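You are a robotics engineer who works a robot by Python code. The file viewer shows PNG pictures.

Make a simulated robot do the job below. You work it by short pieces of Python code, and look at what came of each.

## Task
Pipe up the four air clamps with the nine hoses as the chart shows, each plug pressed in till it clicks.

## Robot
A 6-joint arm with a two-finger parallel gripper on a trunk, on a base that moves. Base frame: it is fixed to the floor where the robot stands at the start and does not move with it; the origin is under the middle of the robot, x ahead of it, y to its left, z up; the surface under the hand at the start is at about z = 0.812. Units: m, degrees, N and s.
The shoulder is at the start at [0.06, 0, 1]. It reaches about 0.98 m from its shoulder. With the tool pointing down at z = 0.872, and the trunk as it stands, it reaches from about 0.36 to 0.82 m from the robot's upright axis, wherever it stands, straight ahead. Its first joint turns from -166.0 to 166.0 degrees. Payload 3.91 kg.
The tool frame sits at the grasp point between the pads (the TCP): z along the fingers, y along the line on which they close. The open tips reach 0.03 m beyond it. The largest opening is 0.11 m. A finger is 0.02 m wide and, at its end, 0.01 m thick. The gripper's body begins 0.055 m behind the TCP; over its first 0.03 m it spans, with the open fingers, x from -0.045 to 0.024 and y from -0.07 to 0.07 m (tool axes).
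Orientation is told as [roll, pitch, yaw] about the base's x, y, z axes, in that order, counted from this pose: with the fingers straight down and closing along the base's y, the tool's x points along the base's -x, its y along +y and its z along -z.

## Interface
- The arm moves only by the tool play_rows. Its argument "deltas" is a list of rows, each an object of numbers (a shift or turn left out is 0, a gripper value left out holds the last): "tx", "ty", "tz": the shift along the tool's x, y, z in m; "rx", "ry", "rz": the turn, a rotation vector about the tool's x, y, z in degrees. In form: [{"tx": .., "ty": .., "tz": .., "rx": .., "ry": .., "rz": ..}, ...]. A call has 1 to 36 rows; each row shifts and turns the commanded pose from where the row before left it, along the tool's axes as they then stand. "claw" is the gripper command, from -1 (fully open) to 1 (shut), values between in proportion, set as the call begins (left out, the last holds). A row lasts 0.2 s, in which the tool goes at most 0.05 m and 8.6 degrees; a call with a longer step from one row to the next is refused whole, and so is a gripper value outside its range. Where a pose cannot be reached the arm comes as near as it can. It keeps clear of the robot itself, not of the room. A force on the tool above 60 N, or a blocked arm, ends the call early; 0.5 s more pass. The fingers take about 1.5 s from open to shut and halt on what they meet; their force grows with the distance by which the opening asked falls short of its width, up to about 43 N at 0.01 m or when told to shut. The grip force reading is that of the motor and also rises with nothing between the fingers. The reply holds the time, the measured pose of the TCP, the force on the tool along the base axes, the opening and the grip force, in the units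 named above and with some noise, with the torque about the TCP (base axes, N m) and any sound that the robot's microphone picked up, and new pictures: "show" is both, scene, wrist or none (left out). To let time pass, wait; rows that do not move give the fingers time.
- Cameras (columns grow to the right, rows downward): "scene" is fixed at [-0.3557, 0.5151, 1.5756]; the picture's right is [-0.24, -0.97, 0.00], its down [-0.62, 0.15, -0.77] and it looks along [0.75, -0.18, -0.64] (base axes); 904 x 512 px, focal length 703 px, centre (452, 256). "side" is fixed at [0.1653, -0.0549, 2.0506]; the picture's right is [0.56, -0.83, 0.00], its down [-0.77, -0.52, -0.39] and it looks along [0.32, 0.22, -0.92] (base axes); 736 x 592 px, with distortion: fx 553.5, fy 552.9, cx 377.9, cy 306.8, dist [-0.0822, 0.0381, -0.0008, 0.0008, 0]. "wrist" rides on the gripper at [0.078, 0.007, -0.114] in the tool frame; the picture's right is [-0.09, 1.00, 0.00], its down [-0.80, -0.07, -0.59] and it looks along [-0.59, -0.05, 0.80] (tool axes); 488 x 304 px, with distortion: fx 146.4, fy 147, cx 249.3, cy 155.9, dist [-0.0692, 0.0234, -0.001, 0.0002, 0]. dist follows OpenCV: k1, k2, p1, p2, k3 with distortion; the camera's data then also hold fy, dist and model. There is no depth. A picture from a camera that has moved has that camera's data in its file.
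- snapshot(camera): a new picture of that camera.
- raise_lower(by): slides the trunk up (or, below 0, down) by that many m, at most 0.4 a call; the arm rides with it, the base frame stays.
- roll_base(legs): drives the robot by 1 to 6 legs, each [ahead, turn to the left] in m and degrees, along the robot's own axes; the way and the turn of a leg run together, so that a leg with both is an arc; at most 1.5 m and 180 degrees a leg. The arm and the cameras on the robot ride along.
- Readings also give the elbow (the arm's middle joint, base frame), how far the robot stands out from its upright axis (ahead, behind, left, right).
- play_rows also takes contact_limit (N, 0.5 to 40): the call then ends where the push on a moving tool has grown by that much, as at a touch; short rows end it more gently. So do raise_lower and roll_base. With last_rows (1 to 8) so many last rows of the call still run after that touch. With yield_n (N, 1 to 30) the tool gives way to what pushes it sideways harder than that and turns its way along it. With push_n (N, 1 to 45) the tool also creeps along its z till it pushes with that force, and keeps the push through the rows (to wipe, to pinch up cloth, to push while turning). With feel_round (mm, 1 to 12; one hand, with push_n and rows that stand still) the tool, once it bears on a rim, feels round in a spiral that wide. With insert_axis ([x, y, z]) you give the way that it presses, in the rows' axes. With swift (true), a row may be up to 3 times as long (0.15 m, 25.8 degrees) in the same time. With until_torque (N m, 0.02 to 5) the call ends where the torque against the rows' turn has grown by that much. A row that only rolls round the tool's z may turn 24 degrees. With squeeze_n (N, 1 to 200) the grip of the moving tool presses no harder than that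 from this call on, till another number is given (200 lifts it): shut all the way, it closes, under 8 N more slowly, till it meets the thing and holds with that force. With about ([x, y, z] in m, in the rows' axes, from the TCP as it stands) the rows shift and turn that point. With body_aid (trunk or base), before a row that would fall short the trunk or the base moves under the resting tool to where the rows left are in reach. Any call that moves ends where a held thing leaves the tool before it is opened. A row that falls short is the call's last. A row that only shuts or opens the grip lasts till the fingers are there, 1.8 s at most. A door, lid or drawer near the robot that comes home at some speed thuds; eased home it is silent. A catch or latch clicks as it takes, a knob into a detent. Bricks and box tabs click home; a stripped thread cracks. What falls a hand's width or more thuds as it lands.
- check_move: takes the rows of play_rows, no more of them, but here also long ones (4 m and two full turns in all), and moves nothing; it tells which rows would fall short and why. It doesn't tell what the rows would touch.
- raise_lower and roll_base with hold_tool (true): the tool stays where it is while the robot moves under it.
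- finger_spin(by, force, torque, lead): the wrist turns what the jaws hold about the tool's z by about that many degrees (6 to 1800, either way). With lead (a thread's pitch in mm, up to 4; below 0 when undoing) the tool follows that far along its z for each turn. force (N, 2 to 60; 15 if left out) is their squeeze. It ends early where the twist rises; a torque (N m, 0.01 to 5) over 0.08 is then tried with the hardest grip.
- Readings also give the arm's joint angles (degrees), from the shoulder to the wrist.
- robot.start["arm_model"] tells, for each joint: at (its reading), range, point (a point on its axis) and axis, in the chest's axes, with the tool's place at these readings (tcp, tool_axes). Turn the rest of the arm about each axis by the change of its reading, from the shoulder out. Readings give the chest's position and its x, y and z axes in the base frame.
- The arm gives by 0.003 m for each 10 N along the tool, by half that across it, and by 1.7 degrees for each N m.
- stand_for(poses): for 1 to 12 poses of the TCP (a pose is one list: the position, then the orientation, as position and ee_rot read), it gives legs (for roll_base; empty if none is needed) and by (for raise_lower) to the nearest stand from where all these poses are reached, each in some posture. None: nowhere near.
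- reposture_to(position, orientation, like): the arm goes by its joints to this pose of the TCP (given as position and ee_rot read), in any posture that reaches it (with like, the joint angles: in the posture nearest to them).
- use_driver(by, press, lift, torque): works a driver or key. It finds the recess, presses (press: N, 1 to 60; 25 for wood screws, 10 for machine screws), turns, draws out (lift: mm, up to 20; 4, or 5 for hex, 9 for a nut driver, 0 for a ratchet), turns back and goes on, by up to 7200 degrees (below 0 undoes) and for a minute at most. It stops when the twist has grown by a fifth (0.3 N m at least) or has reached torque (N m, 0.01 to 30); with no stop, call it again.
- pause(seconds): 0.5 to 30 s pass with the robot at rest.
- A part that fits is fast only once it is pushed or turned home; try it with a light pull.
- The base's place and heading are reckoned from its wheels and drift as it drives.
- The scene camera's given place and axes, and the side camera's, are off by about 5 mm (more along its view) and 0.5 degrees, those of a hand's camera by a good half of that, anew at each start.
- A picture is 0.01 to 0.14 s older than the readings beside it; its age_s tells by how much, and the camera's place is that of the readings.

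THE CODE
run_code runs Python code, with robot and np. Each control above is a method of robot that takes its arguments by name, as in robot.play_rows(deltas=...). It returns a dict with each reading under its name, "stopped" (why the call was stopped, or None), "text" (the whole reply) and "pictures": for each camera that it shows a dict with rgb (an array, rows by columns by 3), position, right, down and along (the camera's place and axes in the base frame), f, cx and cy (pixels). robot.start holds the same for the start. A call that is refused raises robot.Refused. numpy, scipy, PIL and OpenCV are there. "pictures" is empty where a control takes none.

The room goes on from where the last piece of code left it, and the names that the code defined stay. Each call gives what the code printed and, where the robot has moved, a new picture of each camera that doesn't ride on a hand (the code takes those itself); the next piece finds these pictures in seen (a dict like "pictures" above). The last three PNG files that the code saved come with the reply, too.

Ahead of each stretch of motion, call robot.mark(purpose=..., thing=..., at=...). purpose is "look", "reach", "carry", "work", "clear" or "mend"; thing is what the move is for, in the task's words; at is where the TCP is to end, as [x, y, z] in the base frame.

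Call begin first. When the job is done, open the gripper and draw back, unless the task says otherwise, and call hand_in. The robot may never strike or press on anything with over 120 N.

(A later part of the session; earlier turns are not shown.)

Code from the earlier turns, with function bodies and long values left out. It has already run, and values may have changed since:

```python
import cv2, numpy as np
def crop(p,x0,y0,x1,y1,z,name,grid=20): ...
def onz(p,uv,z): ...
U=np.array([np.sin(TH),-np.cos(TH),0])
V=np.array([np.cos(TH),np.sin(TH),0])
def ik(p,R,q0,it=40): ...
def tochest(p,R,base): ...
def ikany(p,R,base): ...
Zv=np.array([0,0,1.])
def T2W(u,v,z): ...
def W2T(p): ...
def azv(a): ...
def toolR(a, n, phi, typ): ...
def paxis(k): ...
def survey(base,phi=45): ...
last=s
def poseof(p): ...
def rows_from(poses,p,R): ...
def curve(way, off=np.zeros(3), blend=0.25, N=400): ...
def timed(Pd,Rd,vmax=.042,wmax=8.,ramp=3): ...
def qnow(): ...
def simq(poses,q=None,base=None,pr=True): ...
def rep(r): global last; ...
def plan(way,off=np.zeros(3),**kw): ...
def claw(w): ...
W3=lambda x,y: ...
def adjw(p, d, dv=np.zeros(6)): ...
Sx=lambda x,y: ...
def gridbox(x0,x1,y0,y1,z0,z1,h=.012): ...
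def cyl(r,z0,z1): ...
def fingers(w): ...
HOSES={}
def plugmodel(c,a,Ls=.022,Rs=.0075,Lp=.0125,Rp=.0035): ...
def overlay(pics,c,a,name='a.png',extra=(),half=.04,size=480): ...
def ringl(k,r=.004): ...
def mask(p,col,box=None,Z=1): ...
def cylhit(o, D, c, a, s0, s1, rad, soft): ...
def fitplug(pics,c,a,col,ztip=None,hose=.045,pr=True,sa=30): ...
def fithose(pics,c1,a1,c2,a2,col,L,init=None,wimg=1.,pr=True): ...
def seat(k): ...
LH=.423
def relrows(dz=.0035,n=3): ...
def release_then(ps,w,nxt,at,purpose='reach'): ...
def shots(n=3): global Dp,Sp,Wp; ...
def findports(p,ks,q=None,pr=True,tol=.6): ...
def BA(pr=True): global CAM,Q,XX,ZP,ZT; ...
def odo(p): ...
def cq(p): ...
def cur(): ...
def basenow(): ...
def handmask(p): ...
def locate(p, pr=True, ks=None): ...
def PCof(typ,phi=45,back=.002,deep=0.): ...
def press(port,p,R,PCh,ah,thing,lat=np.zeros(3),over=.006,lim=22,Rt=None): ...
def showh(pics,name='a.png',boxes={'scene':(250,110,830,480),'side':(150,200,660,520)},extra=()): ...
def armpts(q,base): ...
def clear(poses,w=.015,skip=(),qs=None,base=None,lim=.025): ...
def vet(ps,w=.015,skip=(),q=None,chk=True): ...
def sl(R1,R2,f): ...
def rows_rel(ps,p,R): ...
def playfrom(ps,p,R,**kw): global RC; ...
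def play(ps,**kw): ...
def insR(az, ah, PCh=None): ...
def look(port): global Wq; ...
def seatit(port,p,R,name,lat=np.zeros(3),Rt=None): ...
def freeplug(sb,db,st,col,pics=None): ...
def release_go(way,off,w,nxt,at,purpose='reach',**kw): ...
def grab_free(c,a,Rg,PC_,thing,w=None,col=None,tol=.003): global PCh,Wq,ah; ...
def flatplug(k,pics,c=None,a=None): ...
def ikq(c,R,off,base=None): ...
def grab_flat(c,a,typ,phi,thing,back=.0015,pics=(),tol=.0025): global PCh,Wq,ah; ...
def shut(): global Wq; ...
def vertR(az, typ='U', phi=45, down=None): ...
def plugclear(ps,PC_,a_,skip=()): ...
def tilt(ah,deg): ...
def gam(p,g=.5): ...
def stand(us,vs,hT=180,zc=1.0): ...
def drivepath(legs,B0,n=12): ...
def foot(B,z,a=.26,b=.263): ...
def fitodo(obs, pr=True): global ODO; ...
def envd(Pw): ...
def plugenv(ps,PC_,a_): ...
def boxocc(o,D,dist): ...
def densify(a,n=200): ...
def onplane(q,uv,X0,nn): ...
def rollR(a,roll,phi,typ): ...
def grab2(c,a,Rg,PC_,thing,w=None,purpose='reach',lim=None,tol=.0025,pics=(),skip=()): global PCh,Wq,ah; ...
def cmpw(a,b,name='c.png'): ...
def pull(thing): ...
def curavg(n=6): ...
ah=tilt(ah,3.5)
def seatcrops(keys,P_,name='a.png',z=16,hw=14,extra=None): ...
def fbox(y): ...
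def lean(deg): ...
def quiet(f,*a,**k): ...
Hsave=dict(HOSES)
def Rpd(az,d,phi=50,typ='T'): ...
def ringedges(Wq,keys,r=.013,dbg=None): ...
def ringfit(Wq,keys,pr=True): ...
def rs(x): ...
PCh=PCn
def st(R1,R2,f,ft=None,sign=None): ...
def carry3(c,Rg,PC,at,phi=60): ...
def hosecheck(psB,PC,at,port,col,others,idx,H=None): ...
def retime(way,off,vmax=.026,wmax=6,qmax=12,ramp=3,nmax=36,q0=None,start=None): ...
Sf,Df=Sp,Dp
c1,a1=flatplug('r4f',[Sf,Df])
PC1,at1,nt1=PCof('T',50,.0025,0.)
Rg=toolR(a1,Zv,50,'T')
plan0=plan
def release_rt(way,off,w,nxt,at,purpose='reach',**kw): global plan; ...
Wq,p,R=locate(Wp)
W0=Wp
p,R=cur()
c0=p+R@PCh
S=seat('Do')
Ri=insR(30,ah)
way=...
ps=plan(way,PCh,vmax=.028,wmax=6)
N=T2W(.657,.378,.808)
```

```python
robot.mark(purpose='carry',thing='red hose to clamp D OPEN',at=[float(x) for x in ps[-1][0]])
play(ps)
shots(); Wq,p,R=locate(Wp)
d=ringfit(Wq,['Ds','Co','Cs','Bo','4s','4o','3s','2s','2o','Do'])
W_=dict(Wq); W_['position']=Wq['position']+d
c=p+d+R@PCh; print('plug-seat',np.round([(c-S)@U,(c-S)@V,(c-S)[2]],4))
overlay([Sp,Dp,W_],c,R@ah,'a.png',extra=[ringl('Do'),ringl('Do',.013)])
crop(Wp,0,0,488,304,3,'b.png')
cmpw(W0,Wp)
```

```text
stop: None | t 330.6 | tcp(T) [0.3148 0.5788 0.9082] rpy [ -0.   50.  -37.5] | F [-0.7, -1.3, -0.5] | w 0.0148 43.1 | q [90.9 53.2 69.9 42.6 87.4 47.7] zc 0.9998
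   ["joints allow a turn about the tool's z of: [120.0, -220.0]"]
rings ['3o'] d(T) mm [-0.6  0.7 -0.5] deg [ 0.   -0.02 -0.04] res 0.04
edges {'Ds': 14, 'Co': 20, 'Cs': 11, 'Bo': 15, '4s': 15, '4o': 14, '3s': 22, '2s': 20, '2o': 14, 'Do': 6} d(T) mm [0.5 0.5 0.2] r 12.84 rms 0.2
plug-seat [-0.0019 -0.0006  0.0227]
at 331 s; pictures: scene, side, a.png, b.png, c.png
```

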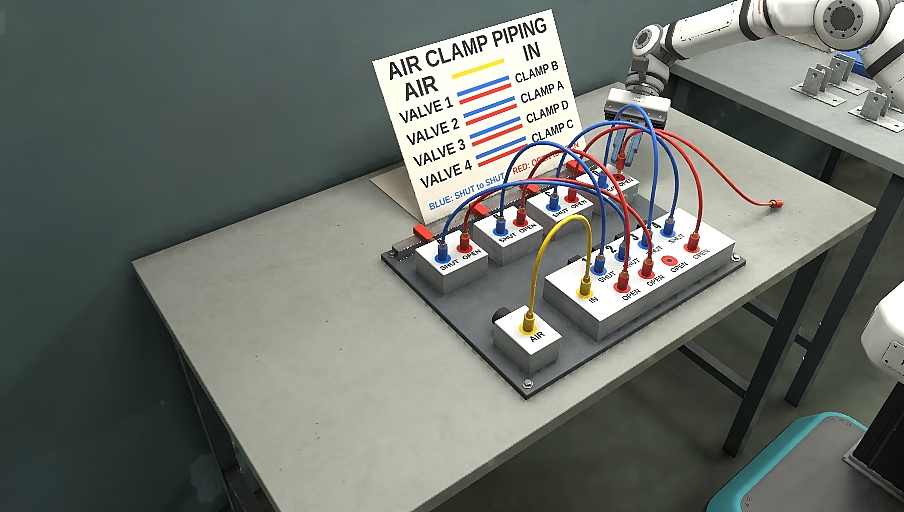

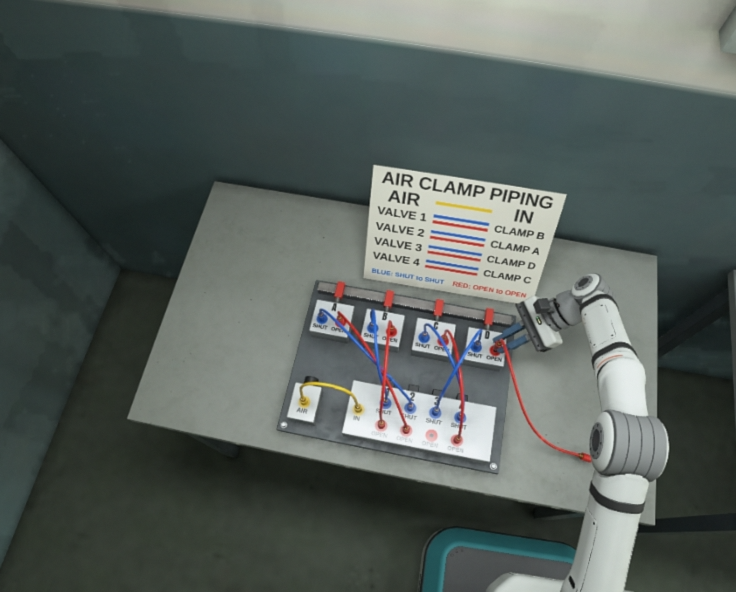

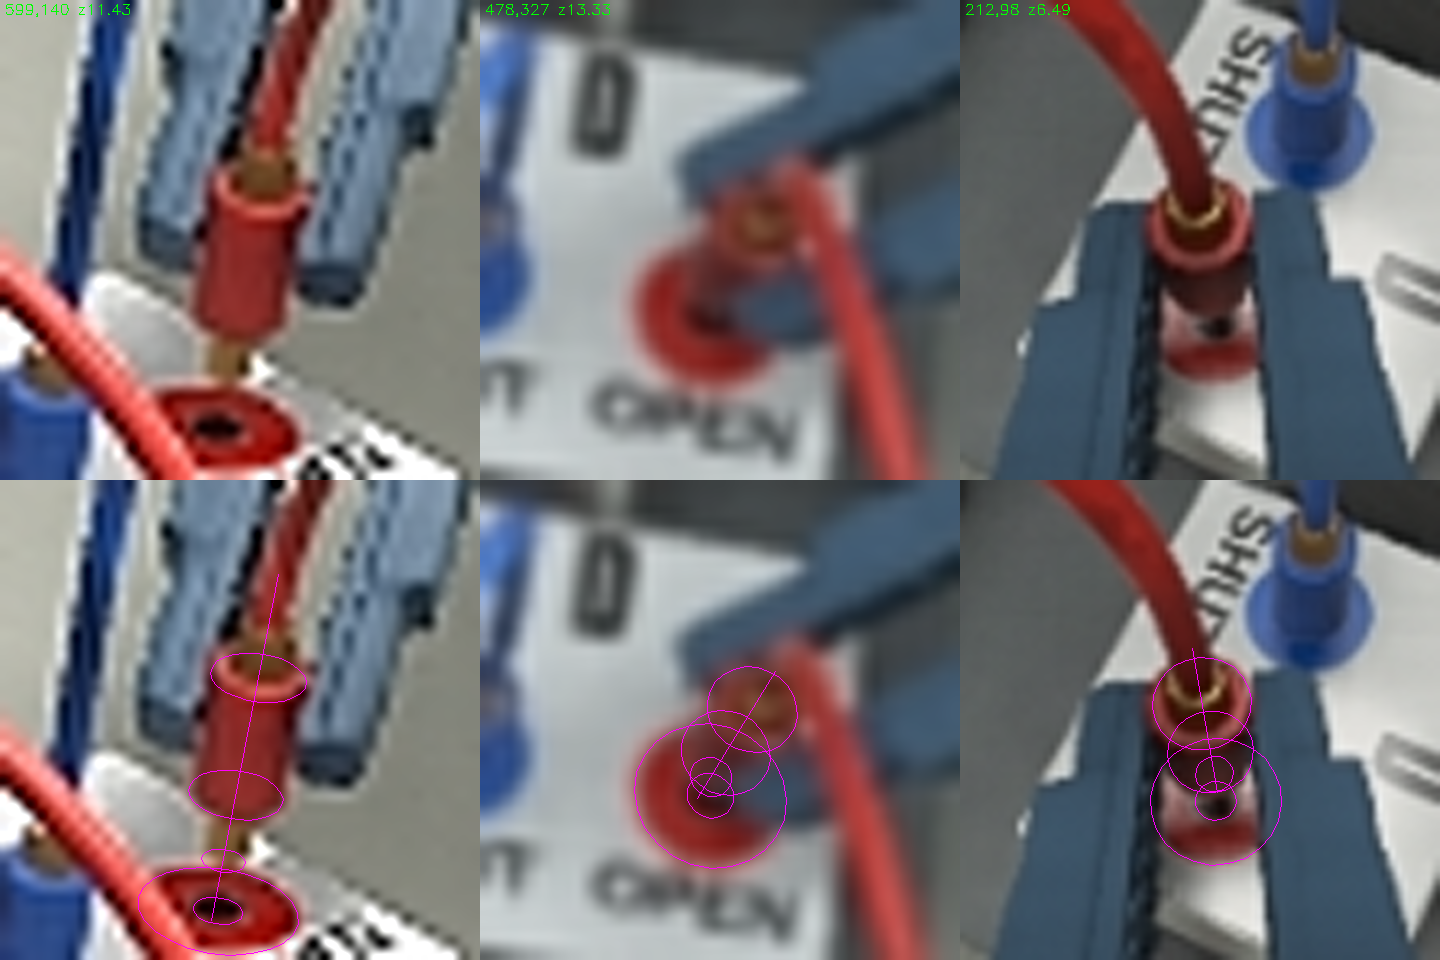

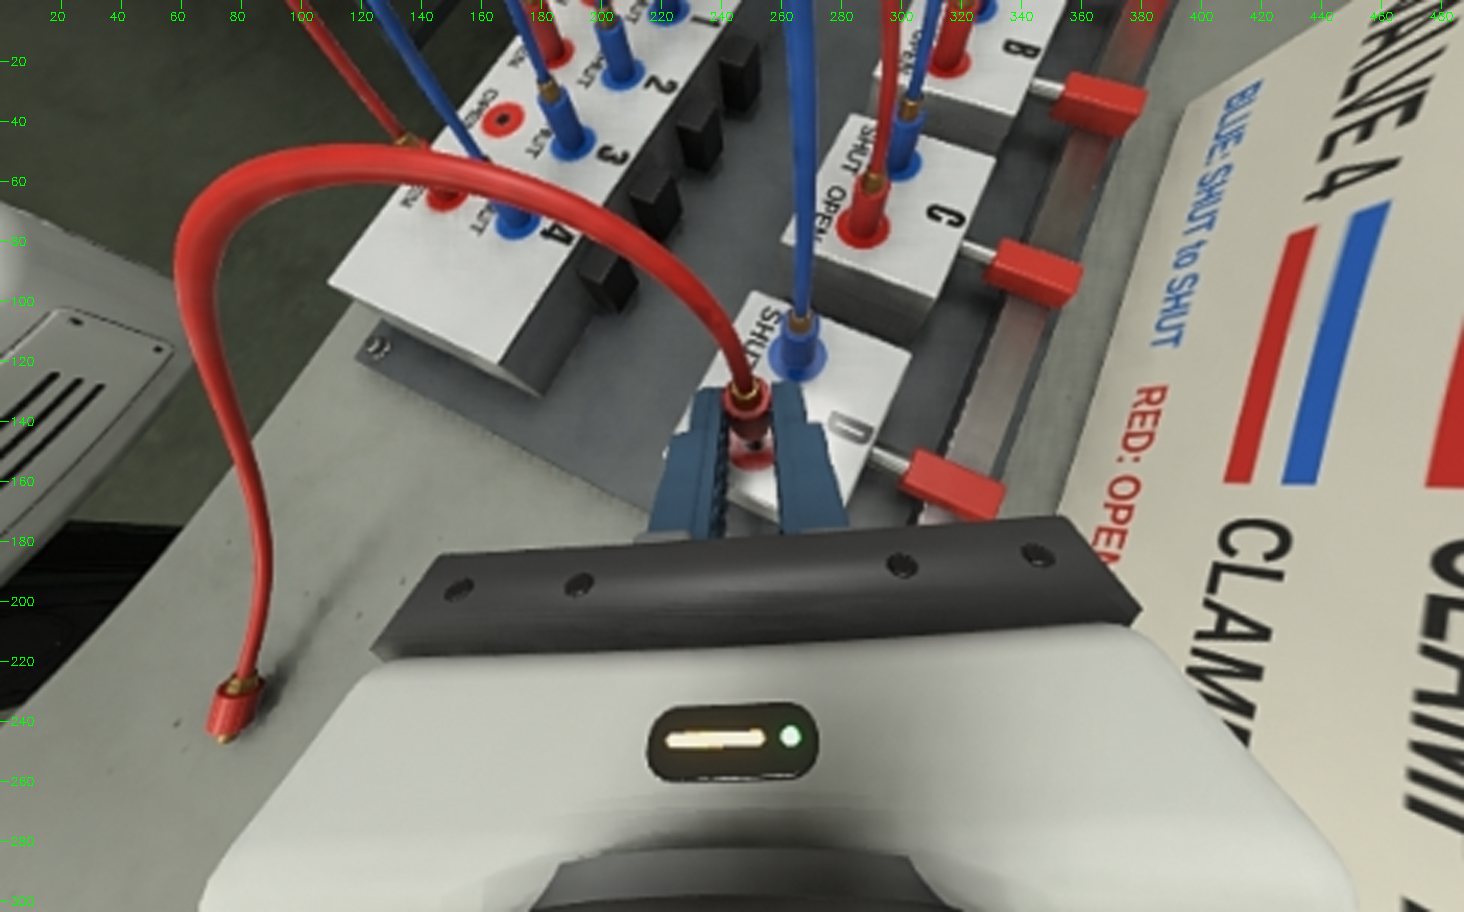

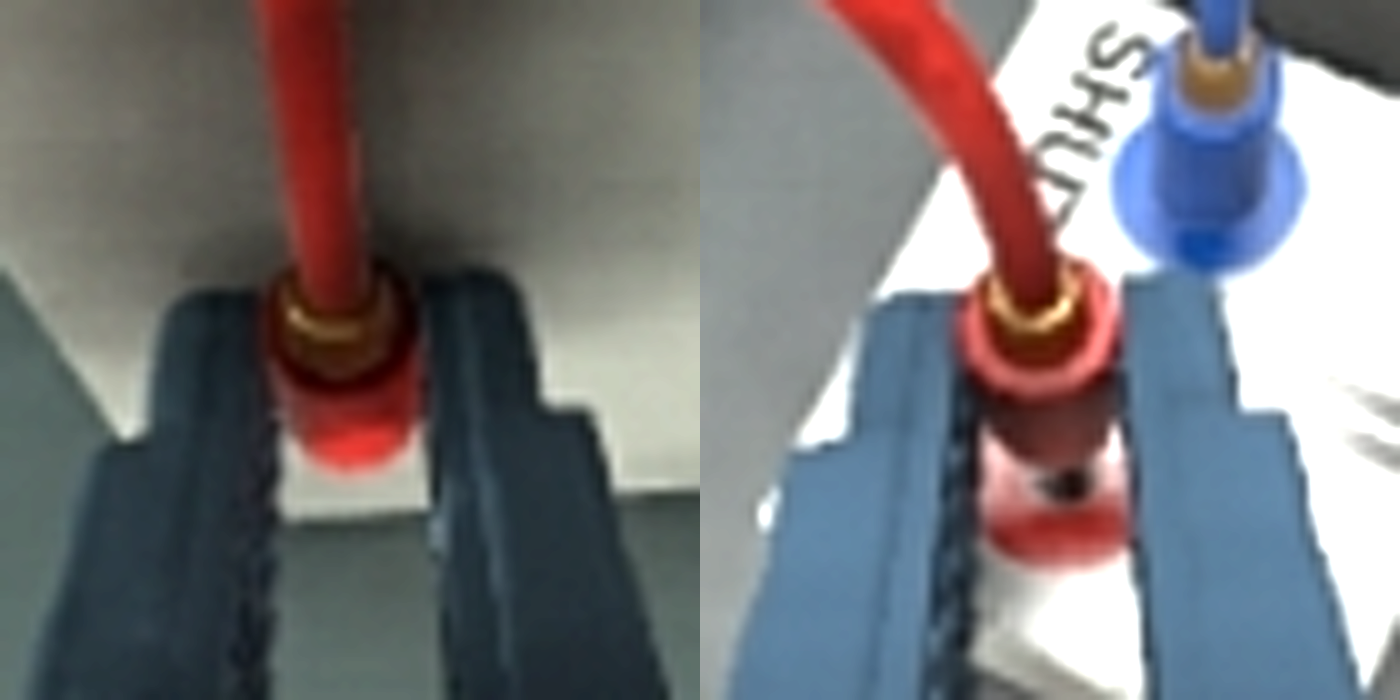

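```python
seatit('Do',p+d+.0004*U-.0003*V,R,'red hose to clamp D OPEN')
```

```text
stop: None | t 332.6 | tcp(T) [0.3153 0.5792 0.8854] rpy [  0.2  50.6 -37.1] | F [-3.4, 1.4, 10.4] | w 0.0148 43.2 | q [91.1 55.4 69.6 43.  86.5 46. ] zc 0.9988
   ["joints allow a turn about the tool's z of: [120.0, -210.0]", 'heard: snap']
still to go mm 0.2 torque [0.18, 0.23, 0.03]
stop: None | t 333.9 | tcp(T) [0.3159 0.58   0.8857] rpy [ -0.6  49.9 -37.8] | F [-3.4, 0.5, -10.5] | w 0.0148 43.2 | q [90.9 55.  69.8 42.3 86.2 46.6] zc 1.0005
   ['mean force: [-4.54, 0.92, -9.16]', "joints allow a turn about the tool's z of: [120.0, -210.0]"]
rings ['3o'] d(T) mm [-0.8  0.6 -0.2] deg [ 0.   -0.01 -0.04] res 0.03
SNAP [-0.0012 -0.0001  0.0002]
at 334 s; pictures: scene, side, a.png
```

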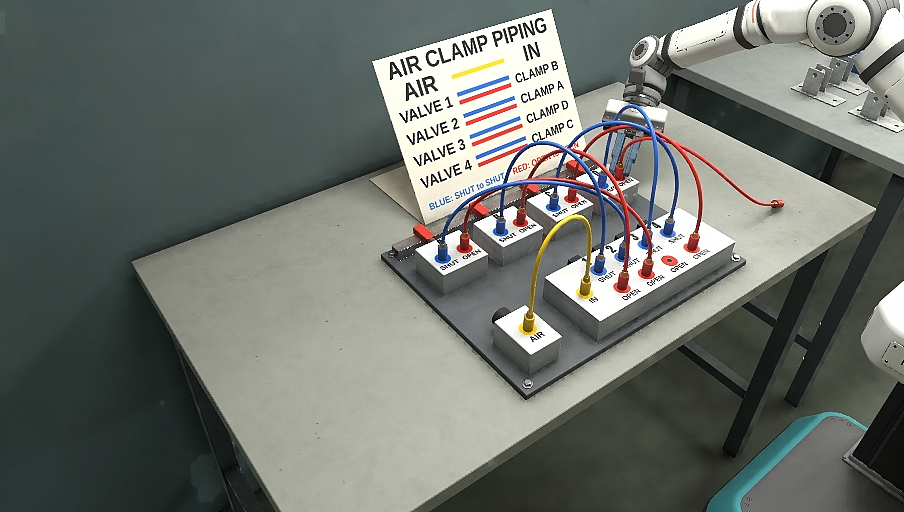

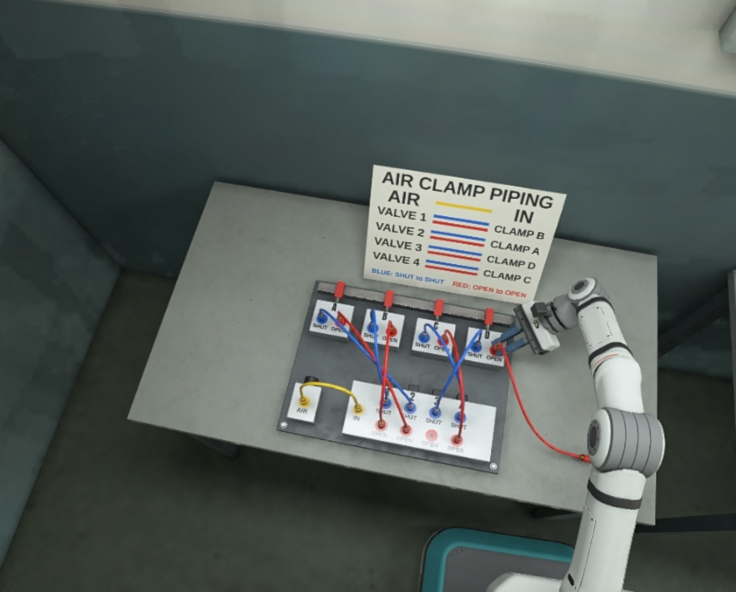

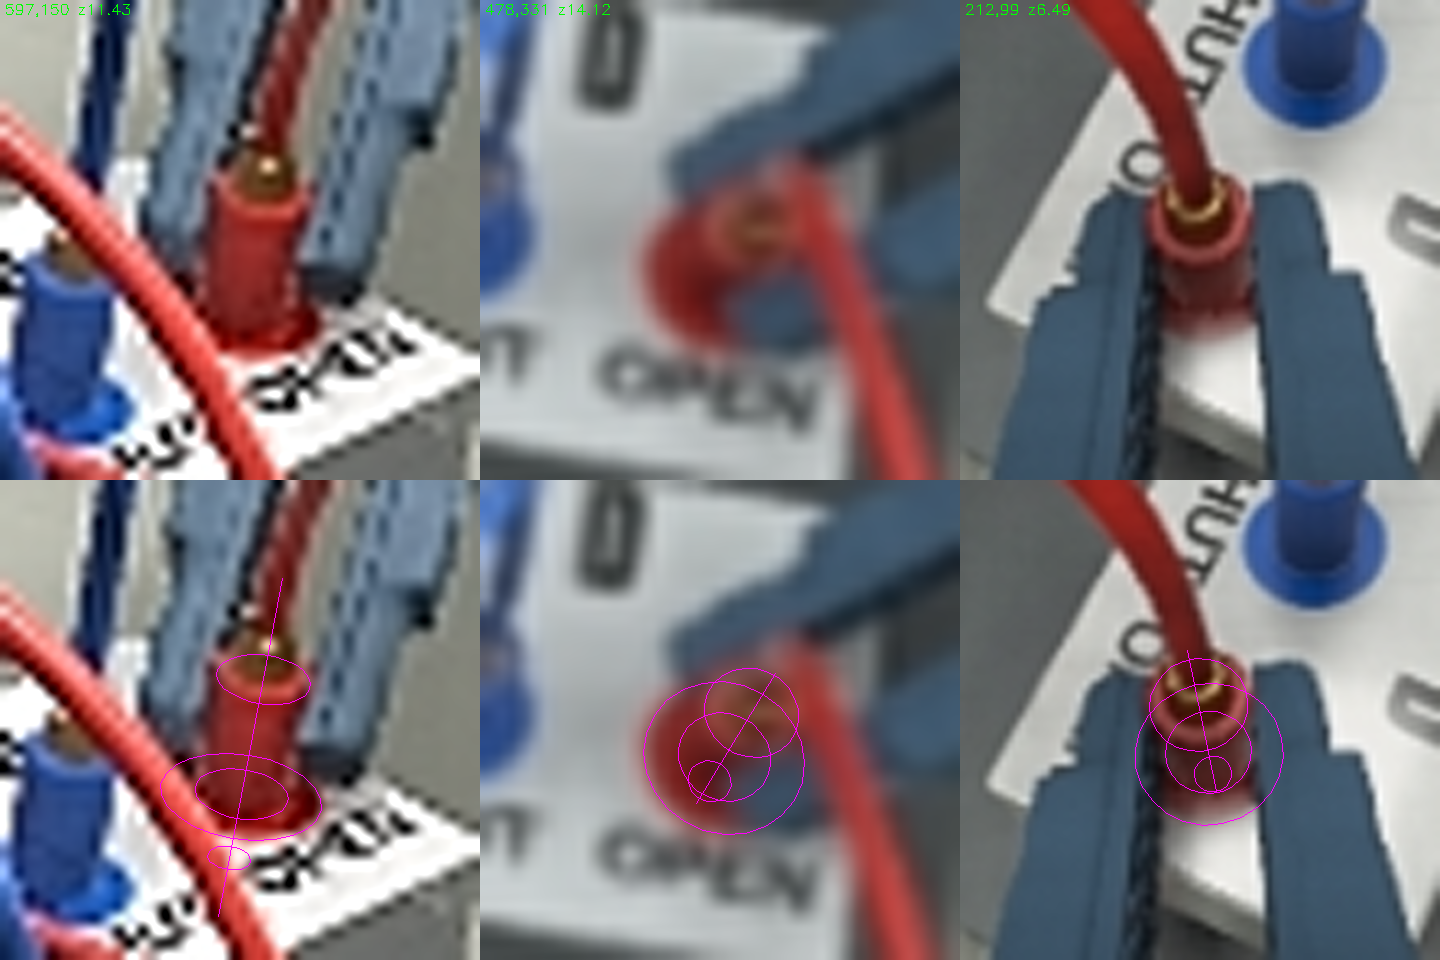

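```python
shots(); Wq,p,R=locate(Wp)
d=ringfit(Wq,['Ds','Co','Cs','Bo','4s','4o','3s','2s','2o'])
Wq=dict(Wq); Wq['position']=Wq['position']+d
c2=np.asarray(onz(cq(Sp),(777.5,204.5),.8115)).reshape(-1)[:3]; print(W2T(c2))
a2=azv(3)*np.cos(np.radians(20))-Zv*np.sin(np.radians(20))
c2,a2=fitplug([Sp,Wq],c2,a2,'r',ztip=.8008,hose=.02)
overlay([Sp,Dp,Wq],c2,a2,'a.png')
HOSES['r4']=fithose([Sp,Dp],seat('Do'),-Zv,c2,a2,'r',LH)
showh([Sp,Dp],'b.png')
S=seat('3o')
for phi in (45,50,55,60):
    PC_,at_,nt_=PCof('U',phi,0,.0065)
    Rg_=toolR(a2,Zv,phi,'U')
    print(phi,'grasp',ikq(c2,Rg_,PC_),quiet(clear,[(c2-Rg_@PC_,Rg_)],w=.027,skip=('r4',))[1])
    for az in (-95,-100,-110):
        Ri=insR(az,at_)
        print('    ',az,ikq(S,Ri,PC_),quiet(clear,[(S+h*Zv-Ri@PC_,Ri) for h in (0,.012,.024)],w=.027,skip=('r4',))[1])
```

```text
rings ['3o'] d(T) mm [-0.8  0.6 -0.2] deg [ 0.   -0.01 -0.04] res 0.03
edges {'Ds': 21, 'Co': 19, 'Cs': 11, 'Bo': 13, '4s': 13, '4o': 13, '3s': 22, '2s': 20, '2o': 6} d(T) mm [0.3 0.2 0. ] r 12.96 rms 0.16
[0.5333 0.3722 0.8115]
plug [0.5354 0.375  0.8116] az 2.6 down 19.2 lowest 0.8009 cost 8.3
apex [0.3172 0.4961 0.9663] len 0.423
45 grasp (array([ 87.,  26., 131., -50.,  35., -43.]), 16) clear {'fing': (0.0003, 'table', 0)} hoses {}
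     -95 (array([ 38.,  22., 135., -94.,  38., 146.]), 12) clear {'fing': (0.0042, 'valve', 0)} hoses {('r1', 'fing'): (0.022, 0), ('r3', 'fing'): (0.022, 2)}
     -100 (array([ 37.,  23., 133., -87.,  40., 144.]), 14) clear {'fing': (0.0042, 'valve', 0)} hoses {('r1', 'fing'): (0.022, 1), ('r3', 'fing'): (0.023, 2)}
     -110 (array([ 35.,  25., 128., -76.,  45., 142.]), 19) clear {'fing': (0.0042, 'valve', 0)} hoses {('r1', 'body'): (0.022, 0), ('r1', 'fing'): (0.019, 0)}
50 grasp (array([ 90.,  25., 131., -43.,  31., -51.]), 16) clear {'fing': (0.0011, 'table', 0)} hoses {}
     -95 (array([  36.,   23.,  136., -100.,   43.,  153.]), 11) clear {'fing': (0.0036, 'valve', 0)} hoses {('r1', 'fing'): (0.022, 0), ('r3', 'fing'): (0.022, 2)}
     -100 (array([ 35.,  24., 134., -93.,  45., 151.]), 13) clear {'fing': (0.0036, 'valve', 0)} hoses {('r1', 'fing'): (0.022, 1), ('r3', 'fing'): (0.023, 2)}
     -110 (array([ 33.,  27., 129., -80.,  50., 148.]), 18) clear {'fing': (0.0036, 'valve', 0)} hoses {('r1', 'fing'): (0.019, 0)}
55 grasp (array([ 92.,  24., 131., -35.,  29., -62.]), 16) clear {'fing': (0.0019, 'table', 0)} hoses {}
     -95 (array([  34.,   25.,  137., -104.,   49.,  160.]), 10) clear {'fing': (0.0031, 'valve', 0)} hoses {('r1', 'fing'): (0.022, 0), ('r3', 'fing'): (0.023, 2)}
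     -100 (array([ 33.,  27., 135., -97.,  51., 157.]), 12) clear {'fing': (0.0031, 'valve', 0)} hoses {('r1', 'fing'): (0.022, 1), ('r3', 'fing'): (0.024, 2)}
     -110 (array([ 32.,  29., 130., -84.,  54., 153.]), 17) clear {'fing': (0.0031, 'valve', 0)} hoses {('r1', 'fing'): (0.019, 0)}
60 grasp (array([ 95.,  23., 131., -24.,  27., -74.]), 16) clear {'fing': (0.0028, 'table', 0)} hoses {}
     -95 (array([  32.,   28.,  138., -107.,   55.,  165.]), 7) clear {'fing': (0.0026, 'valve', 0)} hoses {('r1', 'fing'): (0.022, 0), ('r3', 'fing'): (0.024, 2)}
     -100 (array([ 31.,  29., 136., -99.,  56., 162.]), 10) clear {'fing': (0.0026, 'valve', 0)} hoses {('r1', 'fing'): (0.022, 1)}
     -110 (array([ 30.,  31., 130., -86.,  59., 158.]), 14) clear {'body': (0.0398, 'valve', 0), 'fing': (0.0026, 'valve', 0)} hoses {('r1', 'fing'): (0.019, 0)}
at 334 s; pictures: a.png, b.png
```

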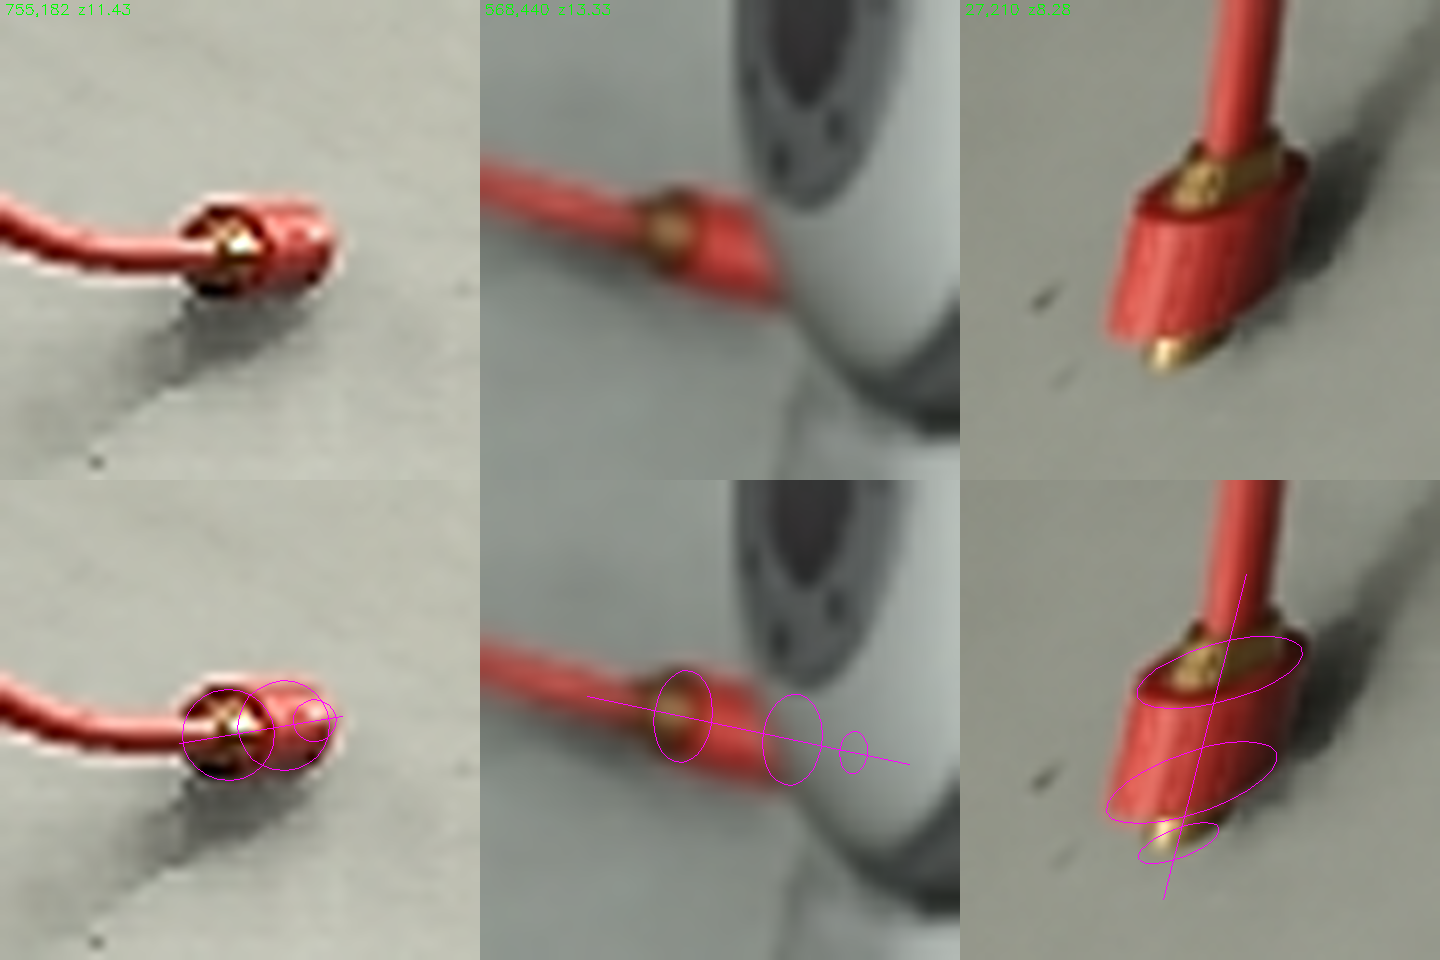

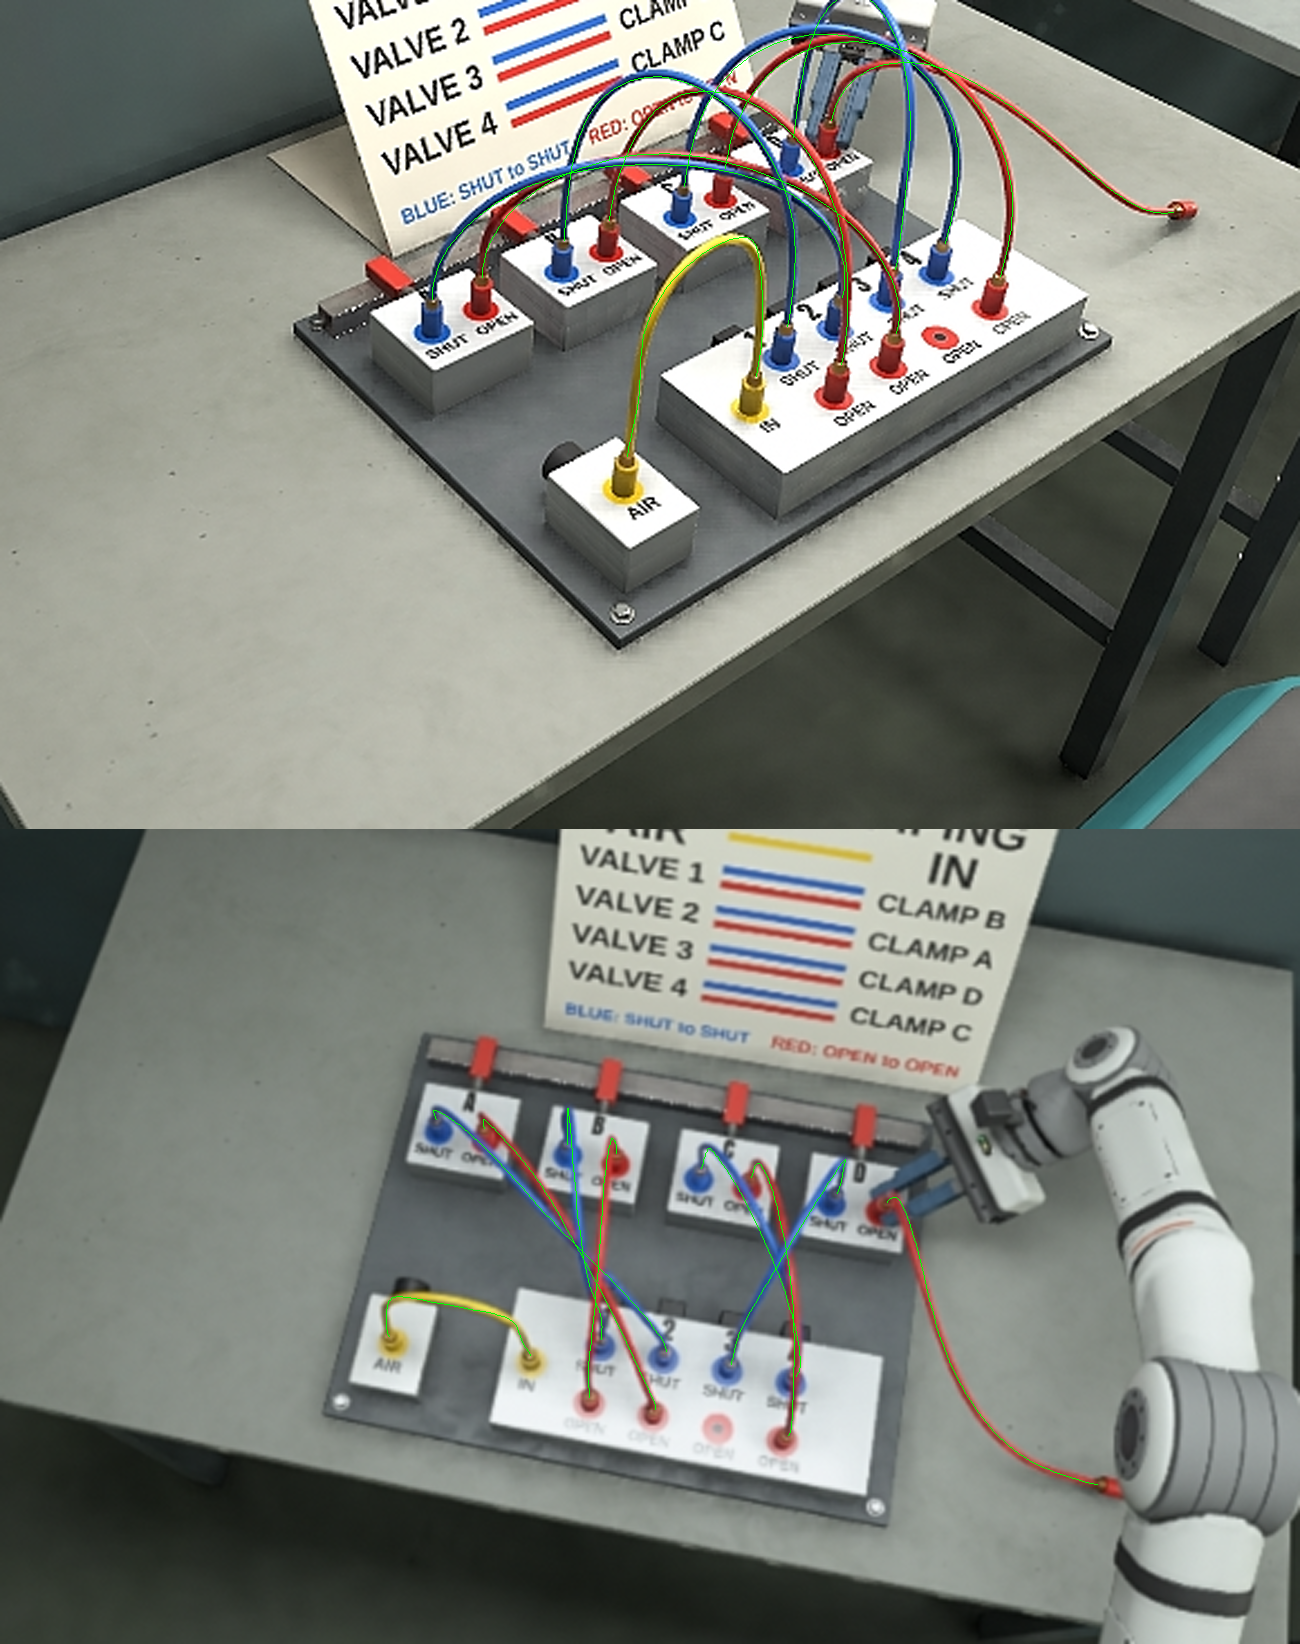

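```python
PHI=57
PC,at,nt=PCof('U',PHI,0.,.0062); print(PC,at)
Rg=toolR(a2,Zv,PHI,'U')
p,R=cur(); c0=p+R@PCh
wayA=[(c0+.04*azv(30)+.035*Zv,R),(T2W(.415,.555,.955),st(R,Rg,.33,.28)),(T2W(.478,.48,.94),st(R,Rg,.7,.62)),(T2W(.518,.402,.90),st(R,Rg,.97,.93)),(c2-.04*Rg[:,2],Rg)]
psA=plan(wayA,PC,vmax=.028,wmax=7.5)
rA=vet(psA,w=.027,skip=('Do',))
S=seat('3o')
def carry4(c,Rg,at,phi=PHI):
    Ri=insR(-102,at)
    return [(c,Rg),(c+.07*Zv-.014*U-.006*V,Rpd(-6,22,phi,'U')),(T2W(.44,.325,.96),Rpd(-45,30,phi,'U')),(T2W(.315,.305,1.0),Rpd(-85,45,phi,'U')),(T2W(.215,.315,.99),Rpd(-102,68,phi,'U')),(T2W(.186,.343,.935),Rpd(-102,87,phi,'U')),(S+.024*Zv,Ri)]
wayB=carry4(c2,Rg,at)
qg=ikq(c2,Rg,PC)[0]
psB=retime(wayB[1:],PC,vmax=.027,wmax=6.5,qmax=13,q0=qg,start=(c2-Rg@PC,Rg))
qs=vet(psB,w=.015,skip=('r4',),q=qg,chk=False)
plugclear(psB,PC,at,skip=('r4',)); plugenv(psB,PC,at)
for i,((pp,RR),q) in enumerate(zip(psB,qs)):
    c=pp+RR@PC; print(i,np.round(W2T(c),3),np.round(q),round(float(np.linalg.norm(c-seat('Do'))),3))
n=len(psB)
Hs=hosecheck(psB,PC,at,'Do','r',['r3','b3','b4'],[0,5,10,14,17,19,21,22,23,24,25,26,27,28,n-1],HOSES['r4'])
```

```text
[ 0.0034 -0.      0.0248] [0.8387 0.     0.5446]
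n 27 q end [ 92.  18. 130. -26.  34. -71.] min [ 91.  16.  64. -26.  34. -71.] max [ 96.  55. 130.  42.  92.  47.] step [1. 3. 4. 4. 4. 7.] margin 17 err 0.0
clear {'fing': (0.0054, 'D', 0)} hoses {('r4', 'fing'): (0.011, 0)}
every row is in reach
rows 31 speed factor 0.97
n 31 q end [ 32.  24. 134. -92.  53. 154.] min [ 32.  -7. 129. -92.  29. -70.] max [ 94.  24. 134.  -1.  53. 154.] step [ 4.  5.  1.  9.  4. 12.] margin 13 err 0.0
clear {'fing': (0.0109, 'table', 0)} hoses {('r3', 'fing'): (0.021, 26)}
  plug to room 0.032 valve row 28 | chart []
0 [0.534 0.374 0.82 ] [ 94.  22. 131. -29.  29. -67.] 0.31
1 [0.53  0.373 0.836] [ 93.  20. 130. -25.  32. -69.] 0.306
2 [0.525 0.37  0.861] [ 93.  17. 129. -20.  36. -70.] 0.302
3 [0.517 0.366 0.883] [ 93.  14. 129. -17.  40. -69.] 0.299
4 [0.505 0.36  0.897] [ 92.  12. 129. -14.  42. -65.] 0.296
5 [0.493 0.354 0.909] [ 91.  10. 129. -11.  44. -60.] 0.294
6 [0.481 0.347 0.921] [ 90.   8. 129.  -9.  46. -55.] 0.293
7 [0.469 0.34  0.932] [ 89.   6. 129.  -7.  48. -50.] 0.293
8 [0.457 0.334 0.944] [ 87.   4. 129.  -5.  50. -45.] 0.294
9 [0.444 0.328 0.955] [ 86.   2. 129.  -3.  51. -39.] 0.296
10 [0.429 0.323 0.963] [ 84.   0. 129.  -2.  51. -32.] 0.295
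11 [0.412 0.321 0.969] [ 82.  -1. 130.  -1.  50. -25.] 0.292
12 [0.395 0.318 0.974] [ 79.  -3. 131.  -1.  49. -17.] 0.29
13 [0.379 0.315 0.98 ] [ 77.  -4. 131.  -1.  48.  -9.] 0.29
14 [0.362 0.313 0.985] [ 74.  -5. 131.  -1.  47.  -1.] 0.29
15 [0.346 0.31  0.99 ] [ 70.  -6. 132.  -3.  46.   9.] 0.291
16 [0.33  0.308 0.995] [ 67.  -7. 132.  -5.  45.  18.] 0.293
17 [0.314 0.306 0.998] [ 63.  -7. 132.  -8.  44.  28.] 0.295
18 [0.298 0.307 0.998] [ 59.  -7. 132. -13.  42.  39.] 0.294
19 [0.283 0.308 0.997] [ 55.  -6. 133. -19.  40.  51.] 0.292
20 [0.268 0.31  0.995] [ 51.  -5. 133. -26.  39.  62.] 0.291
21 [0.254 0.311 0.994] [ 47.  -4. 132. -33.  40.  74.] 0.291
22 [0.239 0.313 0.992] [ 44.  -2. 132. -40.  41.  85.] 0.292
23 [0.224 0.315 0.989] [ 40.   0. 132. -47.  42.  96.] 0.292
24 [0.212 0.319 0.981] [ 37.   3. 132. -55.  43. 108.] 0.288
25 [0.204 0.326 0.969] [ 35.   6. 132. -64.  44. 118.] 0.28
26 [0.197 0.333 0.955] [ 34.  10. 133. -73.  46. 129.] 0.272
27 [0.19  0.34  0.939] [ 32.  15. 134. -81.  49. 139.] 0.264
28 [0.186 0.347 0.917] [ 32.  20. 134. -87.  52. 147.] 0.254
29 [0.186 0.351 0.9  ] [ 32.  23. 134. -91.  53. 152.] 0.248
30 [0.186 0.353 0.892] [ 32.  24. 134. -92.  53. 154.] 0.245
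0 apex [0.337 0.485 0.976] L 0.423 kmax 12.4 kend 7.0  r3: 0.120 d=[ 0.12 -0.    0.  ] b3: 0.130 d=[0.114 0.062 0.016] b4: 0.044 d=[ 0.044 -0.     0.   ]
5 apex [0.331 0.467 1.029] L 0.423 kmax 10.6 kend 5.5  r3: 0.117 d=[ 0.114  0.023 -0.018] b3: 0.123 d=[0.107 0.06  0.017] b4: 0.044 d=[ 0.044 -0.     0.   ]
10 apex [0.329 0.466 1.063] L 0.423 kmax 10.5 kend 3.7  r3: 0.115 d=[0.109 0.037 0.002] b3: 0.129 d=[0.112 0.056 0.029] b4: 0.044 d=[ 0.044 -0.     0.   ]
14 apex [0.314 0.465 1.08 ] L 0.423 kmax 10.1 kend 1.6  r3: 0.115 d=[0.104 0.033 0.038] b3: 0.123 d=[0.107 0.017 0.057] b4: 0.044 d=[ 0.044 -0.     0.   ]
17 apex [0.303 0.452 1.088] L 0.423 kmax 9.5 kend 1.2  r3: 0.097 d=[ 0.083 -0.031  0.041] b3: 0.111 d=[ 0.091 -0.02   0.061] b4: 0.044 d=[ 0.044 -0.     0.   ]
19 apex [0.287 0.45  1.089] L 0.423 kmax 9.3 kend 3.1  r3: 0.076 d=[ 0.054 -0.043  0.032] b3: 0.096 d=[ 0.069 -0.035  0.058] b4: 0.044 d=[ 0.044 -0.     0.   ]
21 apex [0.271 0.44  1.089] L 0.423 kmax 8.9 kend 5.1  r3: 0.059 d=[ 0.025 -0.047  0.026] b3: 0.083 d=[ 0.051 -0.034  0.056] b4: 0.044 d=[ 0.044 -0.     0.   ]
22 apex [0.263 0.439 1.088] L 0.423 kmax 8.7 kend 6.2  r3: 0.054 d=[ 0.01  -0.046  0.025] b3: 0.078 d=[ 0.046 -0.027  0.056] b4: 0.044 d=[ 0.044 -0.     0.   ]
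23 apex [0.255 0.436 1.086] L 0.423 kmax 8.4 kend 7.3  r3: 0.051 d=[-0.005 -0.046  0.022] b3: 0.072 d=[ 0.036 -0.029  0.055] b4: 0.044 d=[ 0.044 -0.     0.   ]
24 apex [0.247 0.434 1.083] L 0.423 kmax 8.5 kend 7.9  r3: 0.048 d=[-0.017 -0.042  0.015] b3: 0.064 d=[ 0.035 -0.021  0.05 ] b4: 0.044 d=[ 0.044 -0.     0.   ]
25 apex [0.244 0.439 1.078] L 0.423 kmax 8.7 kend 8.2  r3: 0.043 d=[-0.009 -0.029  0.03 ] b3: 0.056 d=[ 0.028 -0.023  0.043] b4: 0.044 d=[ 0.044 -0.     0.   ]
26 apex [0.24  0.443 1.072] L 0.423 kmax 8.9 kend 8.3  r3: 0.036 d=[-0.003 -0.019  0.03 ] b3: 0.048 d=[ 0.024 -0.019  0.038] b4: 0.042 d=[ 0.04  -0.011  0.006]
27 apex [0.237 0.446 1.065] L 0.423 kmax 9.0 kend 8.3  r3: 0.028 d=[-0.001 -0.01   0.026] b3: 0.039 d=[ 0.014 -0.017  0.033] b4: 0.038 d=[ 0.035 -0.013  0.009]
28 apex [0.239 0.454 1.055] L 0.423 kmax 9.2 kend 7.6  r3: 0.016 d=[-0.003 -0.008  0.014] b3: 0.028 d=[ 0.011 -0.015  0.021] b4: 0.034 d=[ 0.028 -0.018  0.008]
30 apex [0.241 0.46  1.045] L 0.423 kmax 9.4 kend 6.4  r3: 0.004 d=[-0.002 -0.001  0.003] b3: 0.017 d=[ 0.007 -0.01   0.013] b4: 0.031 d=[ 0.028 -0.013  0.005]
at 334 s; pictures: scene, side
```

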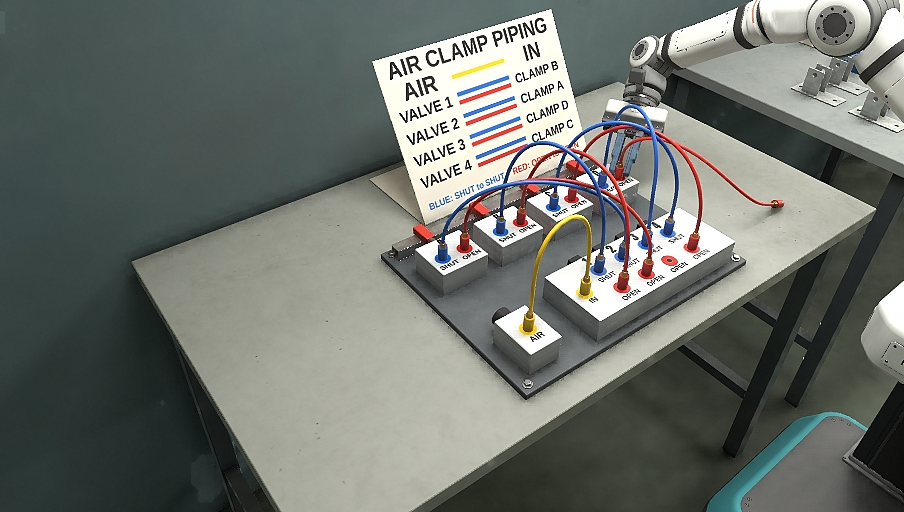

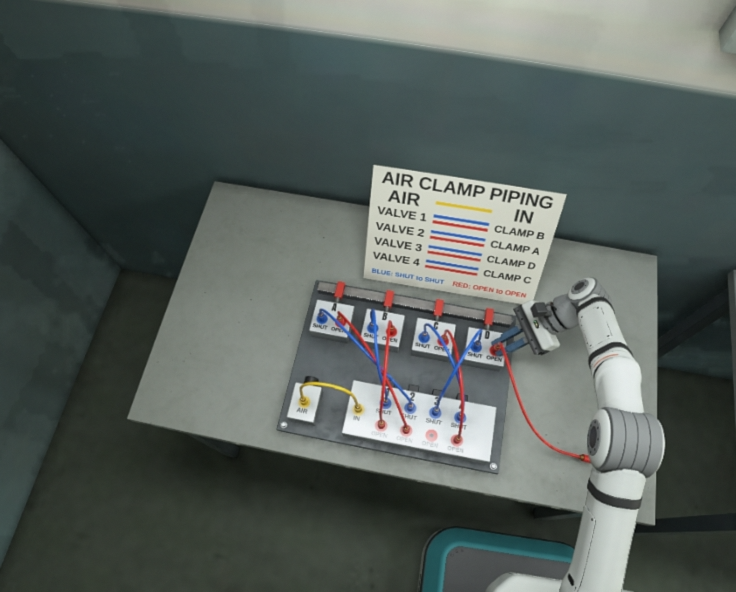

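```python
release_go(wayA,PC,.027,'second plug of the last red hose',c2-Rg@PC,vmax=.028,wmax=7.5)
shots(); Wq,p,R=locate(Wp)
c2b,a2b=fitplug([Sp,Wq],c2,a2,'r',ztip=.8008,hose=.02)
overlay([Sp,Dp,Wq],c2b,a2b,'a.png')
```

```text
stop: None | t 340.6 | tcp(T) [0.5164 0.3734 0.8736] rpy [ -0.1  13.3 115.2] | F [-0.2, 0.2, -0.9] | w 0.0267 0.1 | q [ 92.4  18.2 130.  -24.7  33.6 -71.6] zc 1.0002
   ["joints allow a turn about the tool's z of: [240.0, -100.0]"]
no rings
plug [0.5341 0.3737 0.8123] az 1.1 down 22.5 lowest 0.801 cost 8.0
at 341 s; pictures: scene, side, a.png
```

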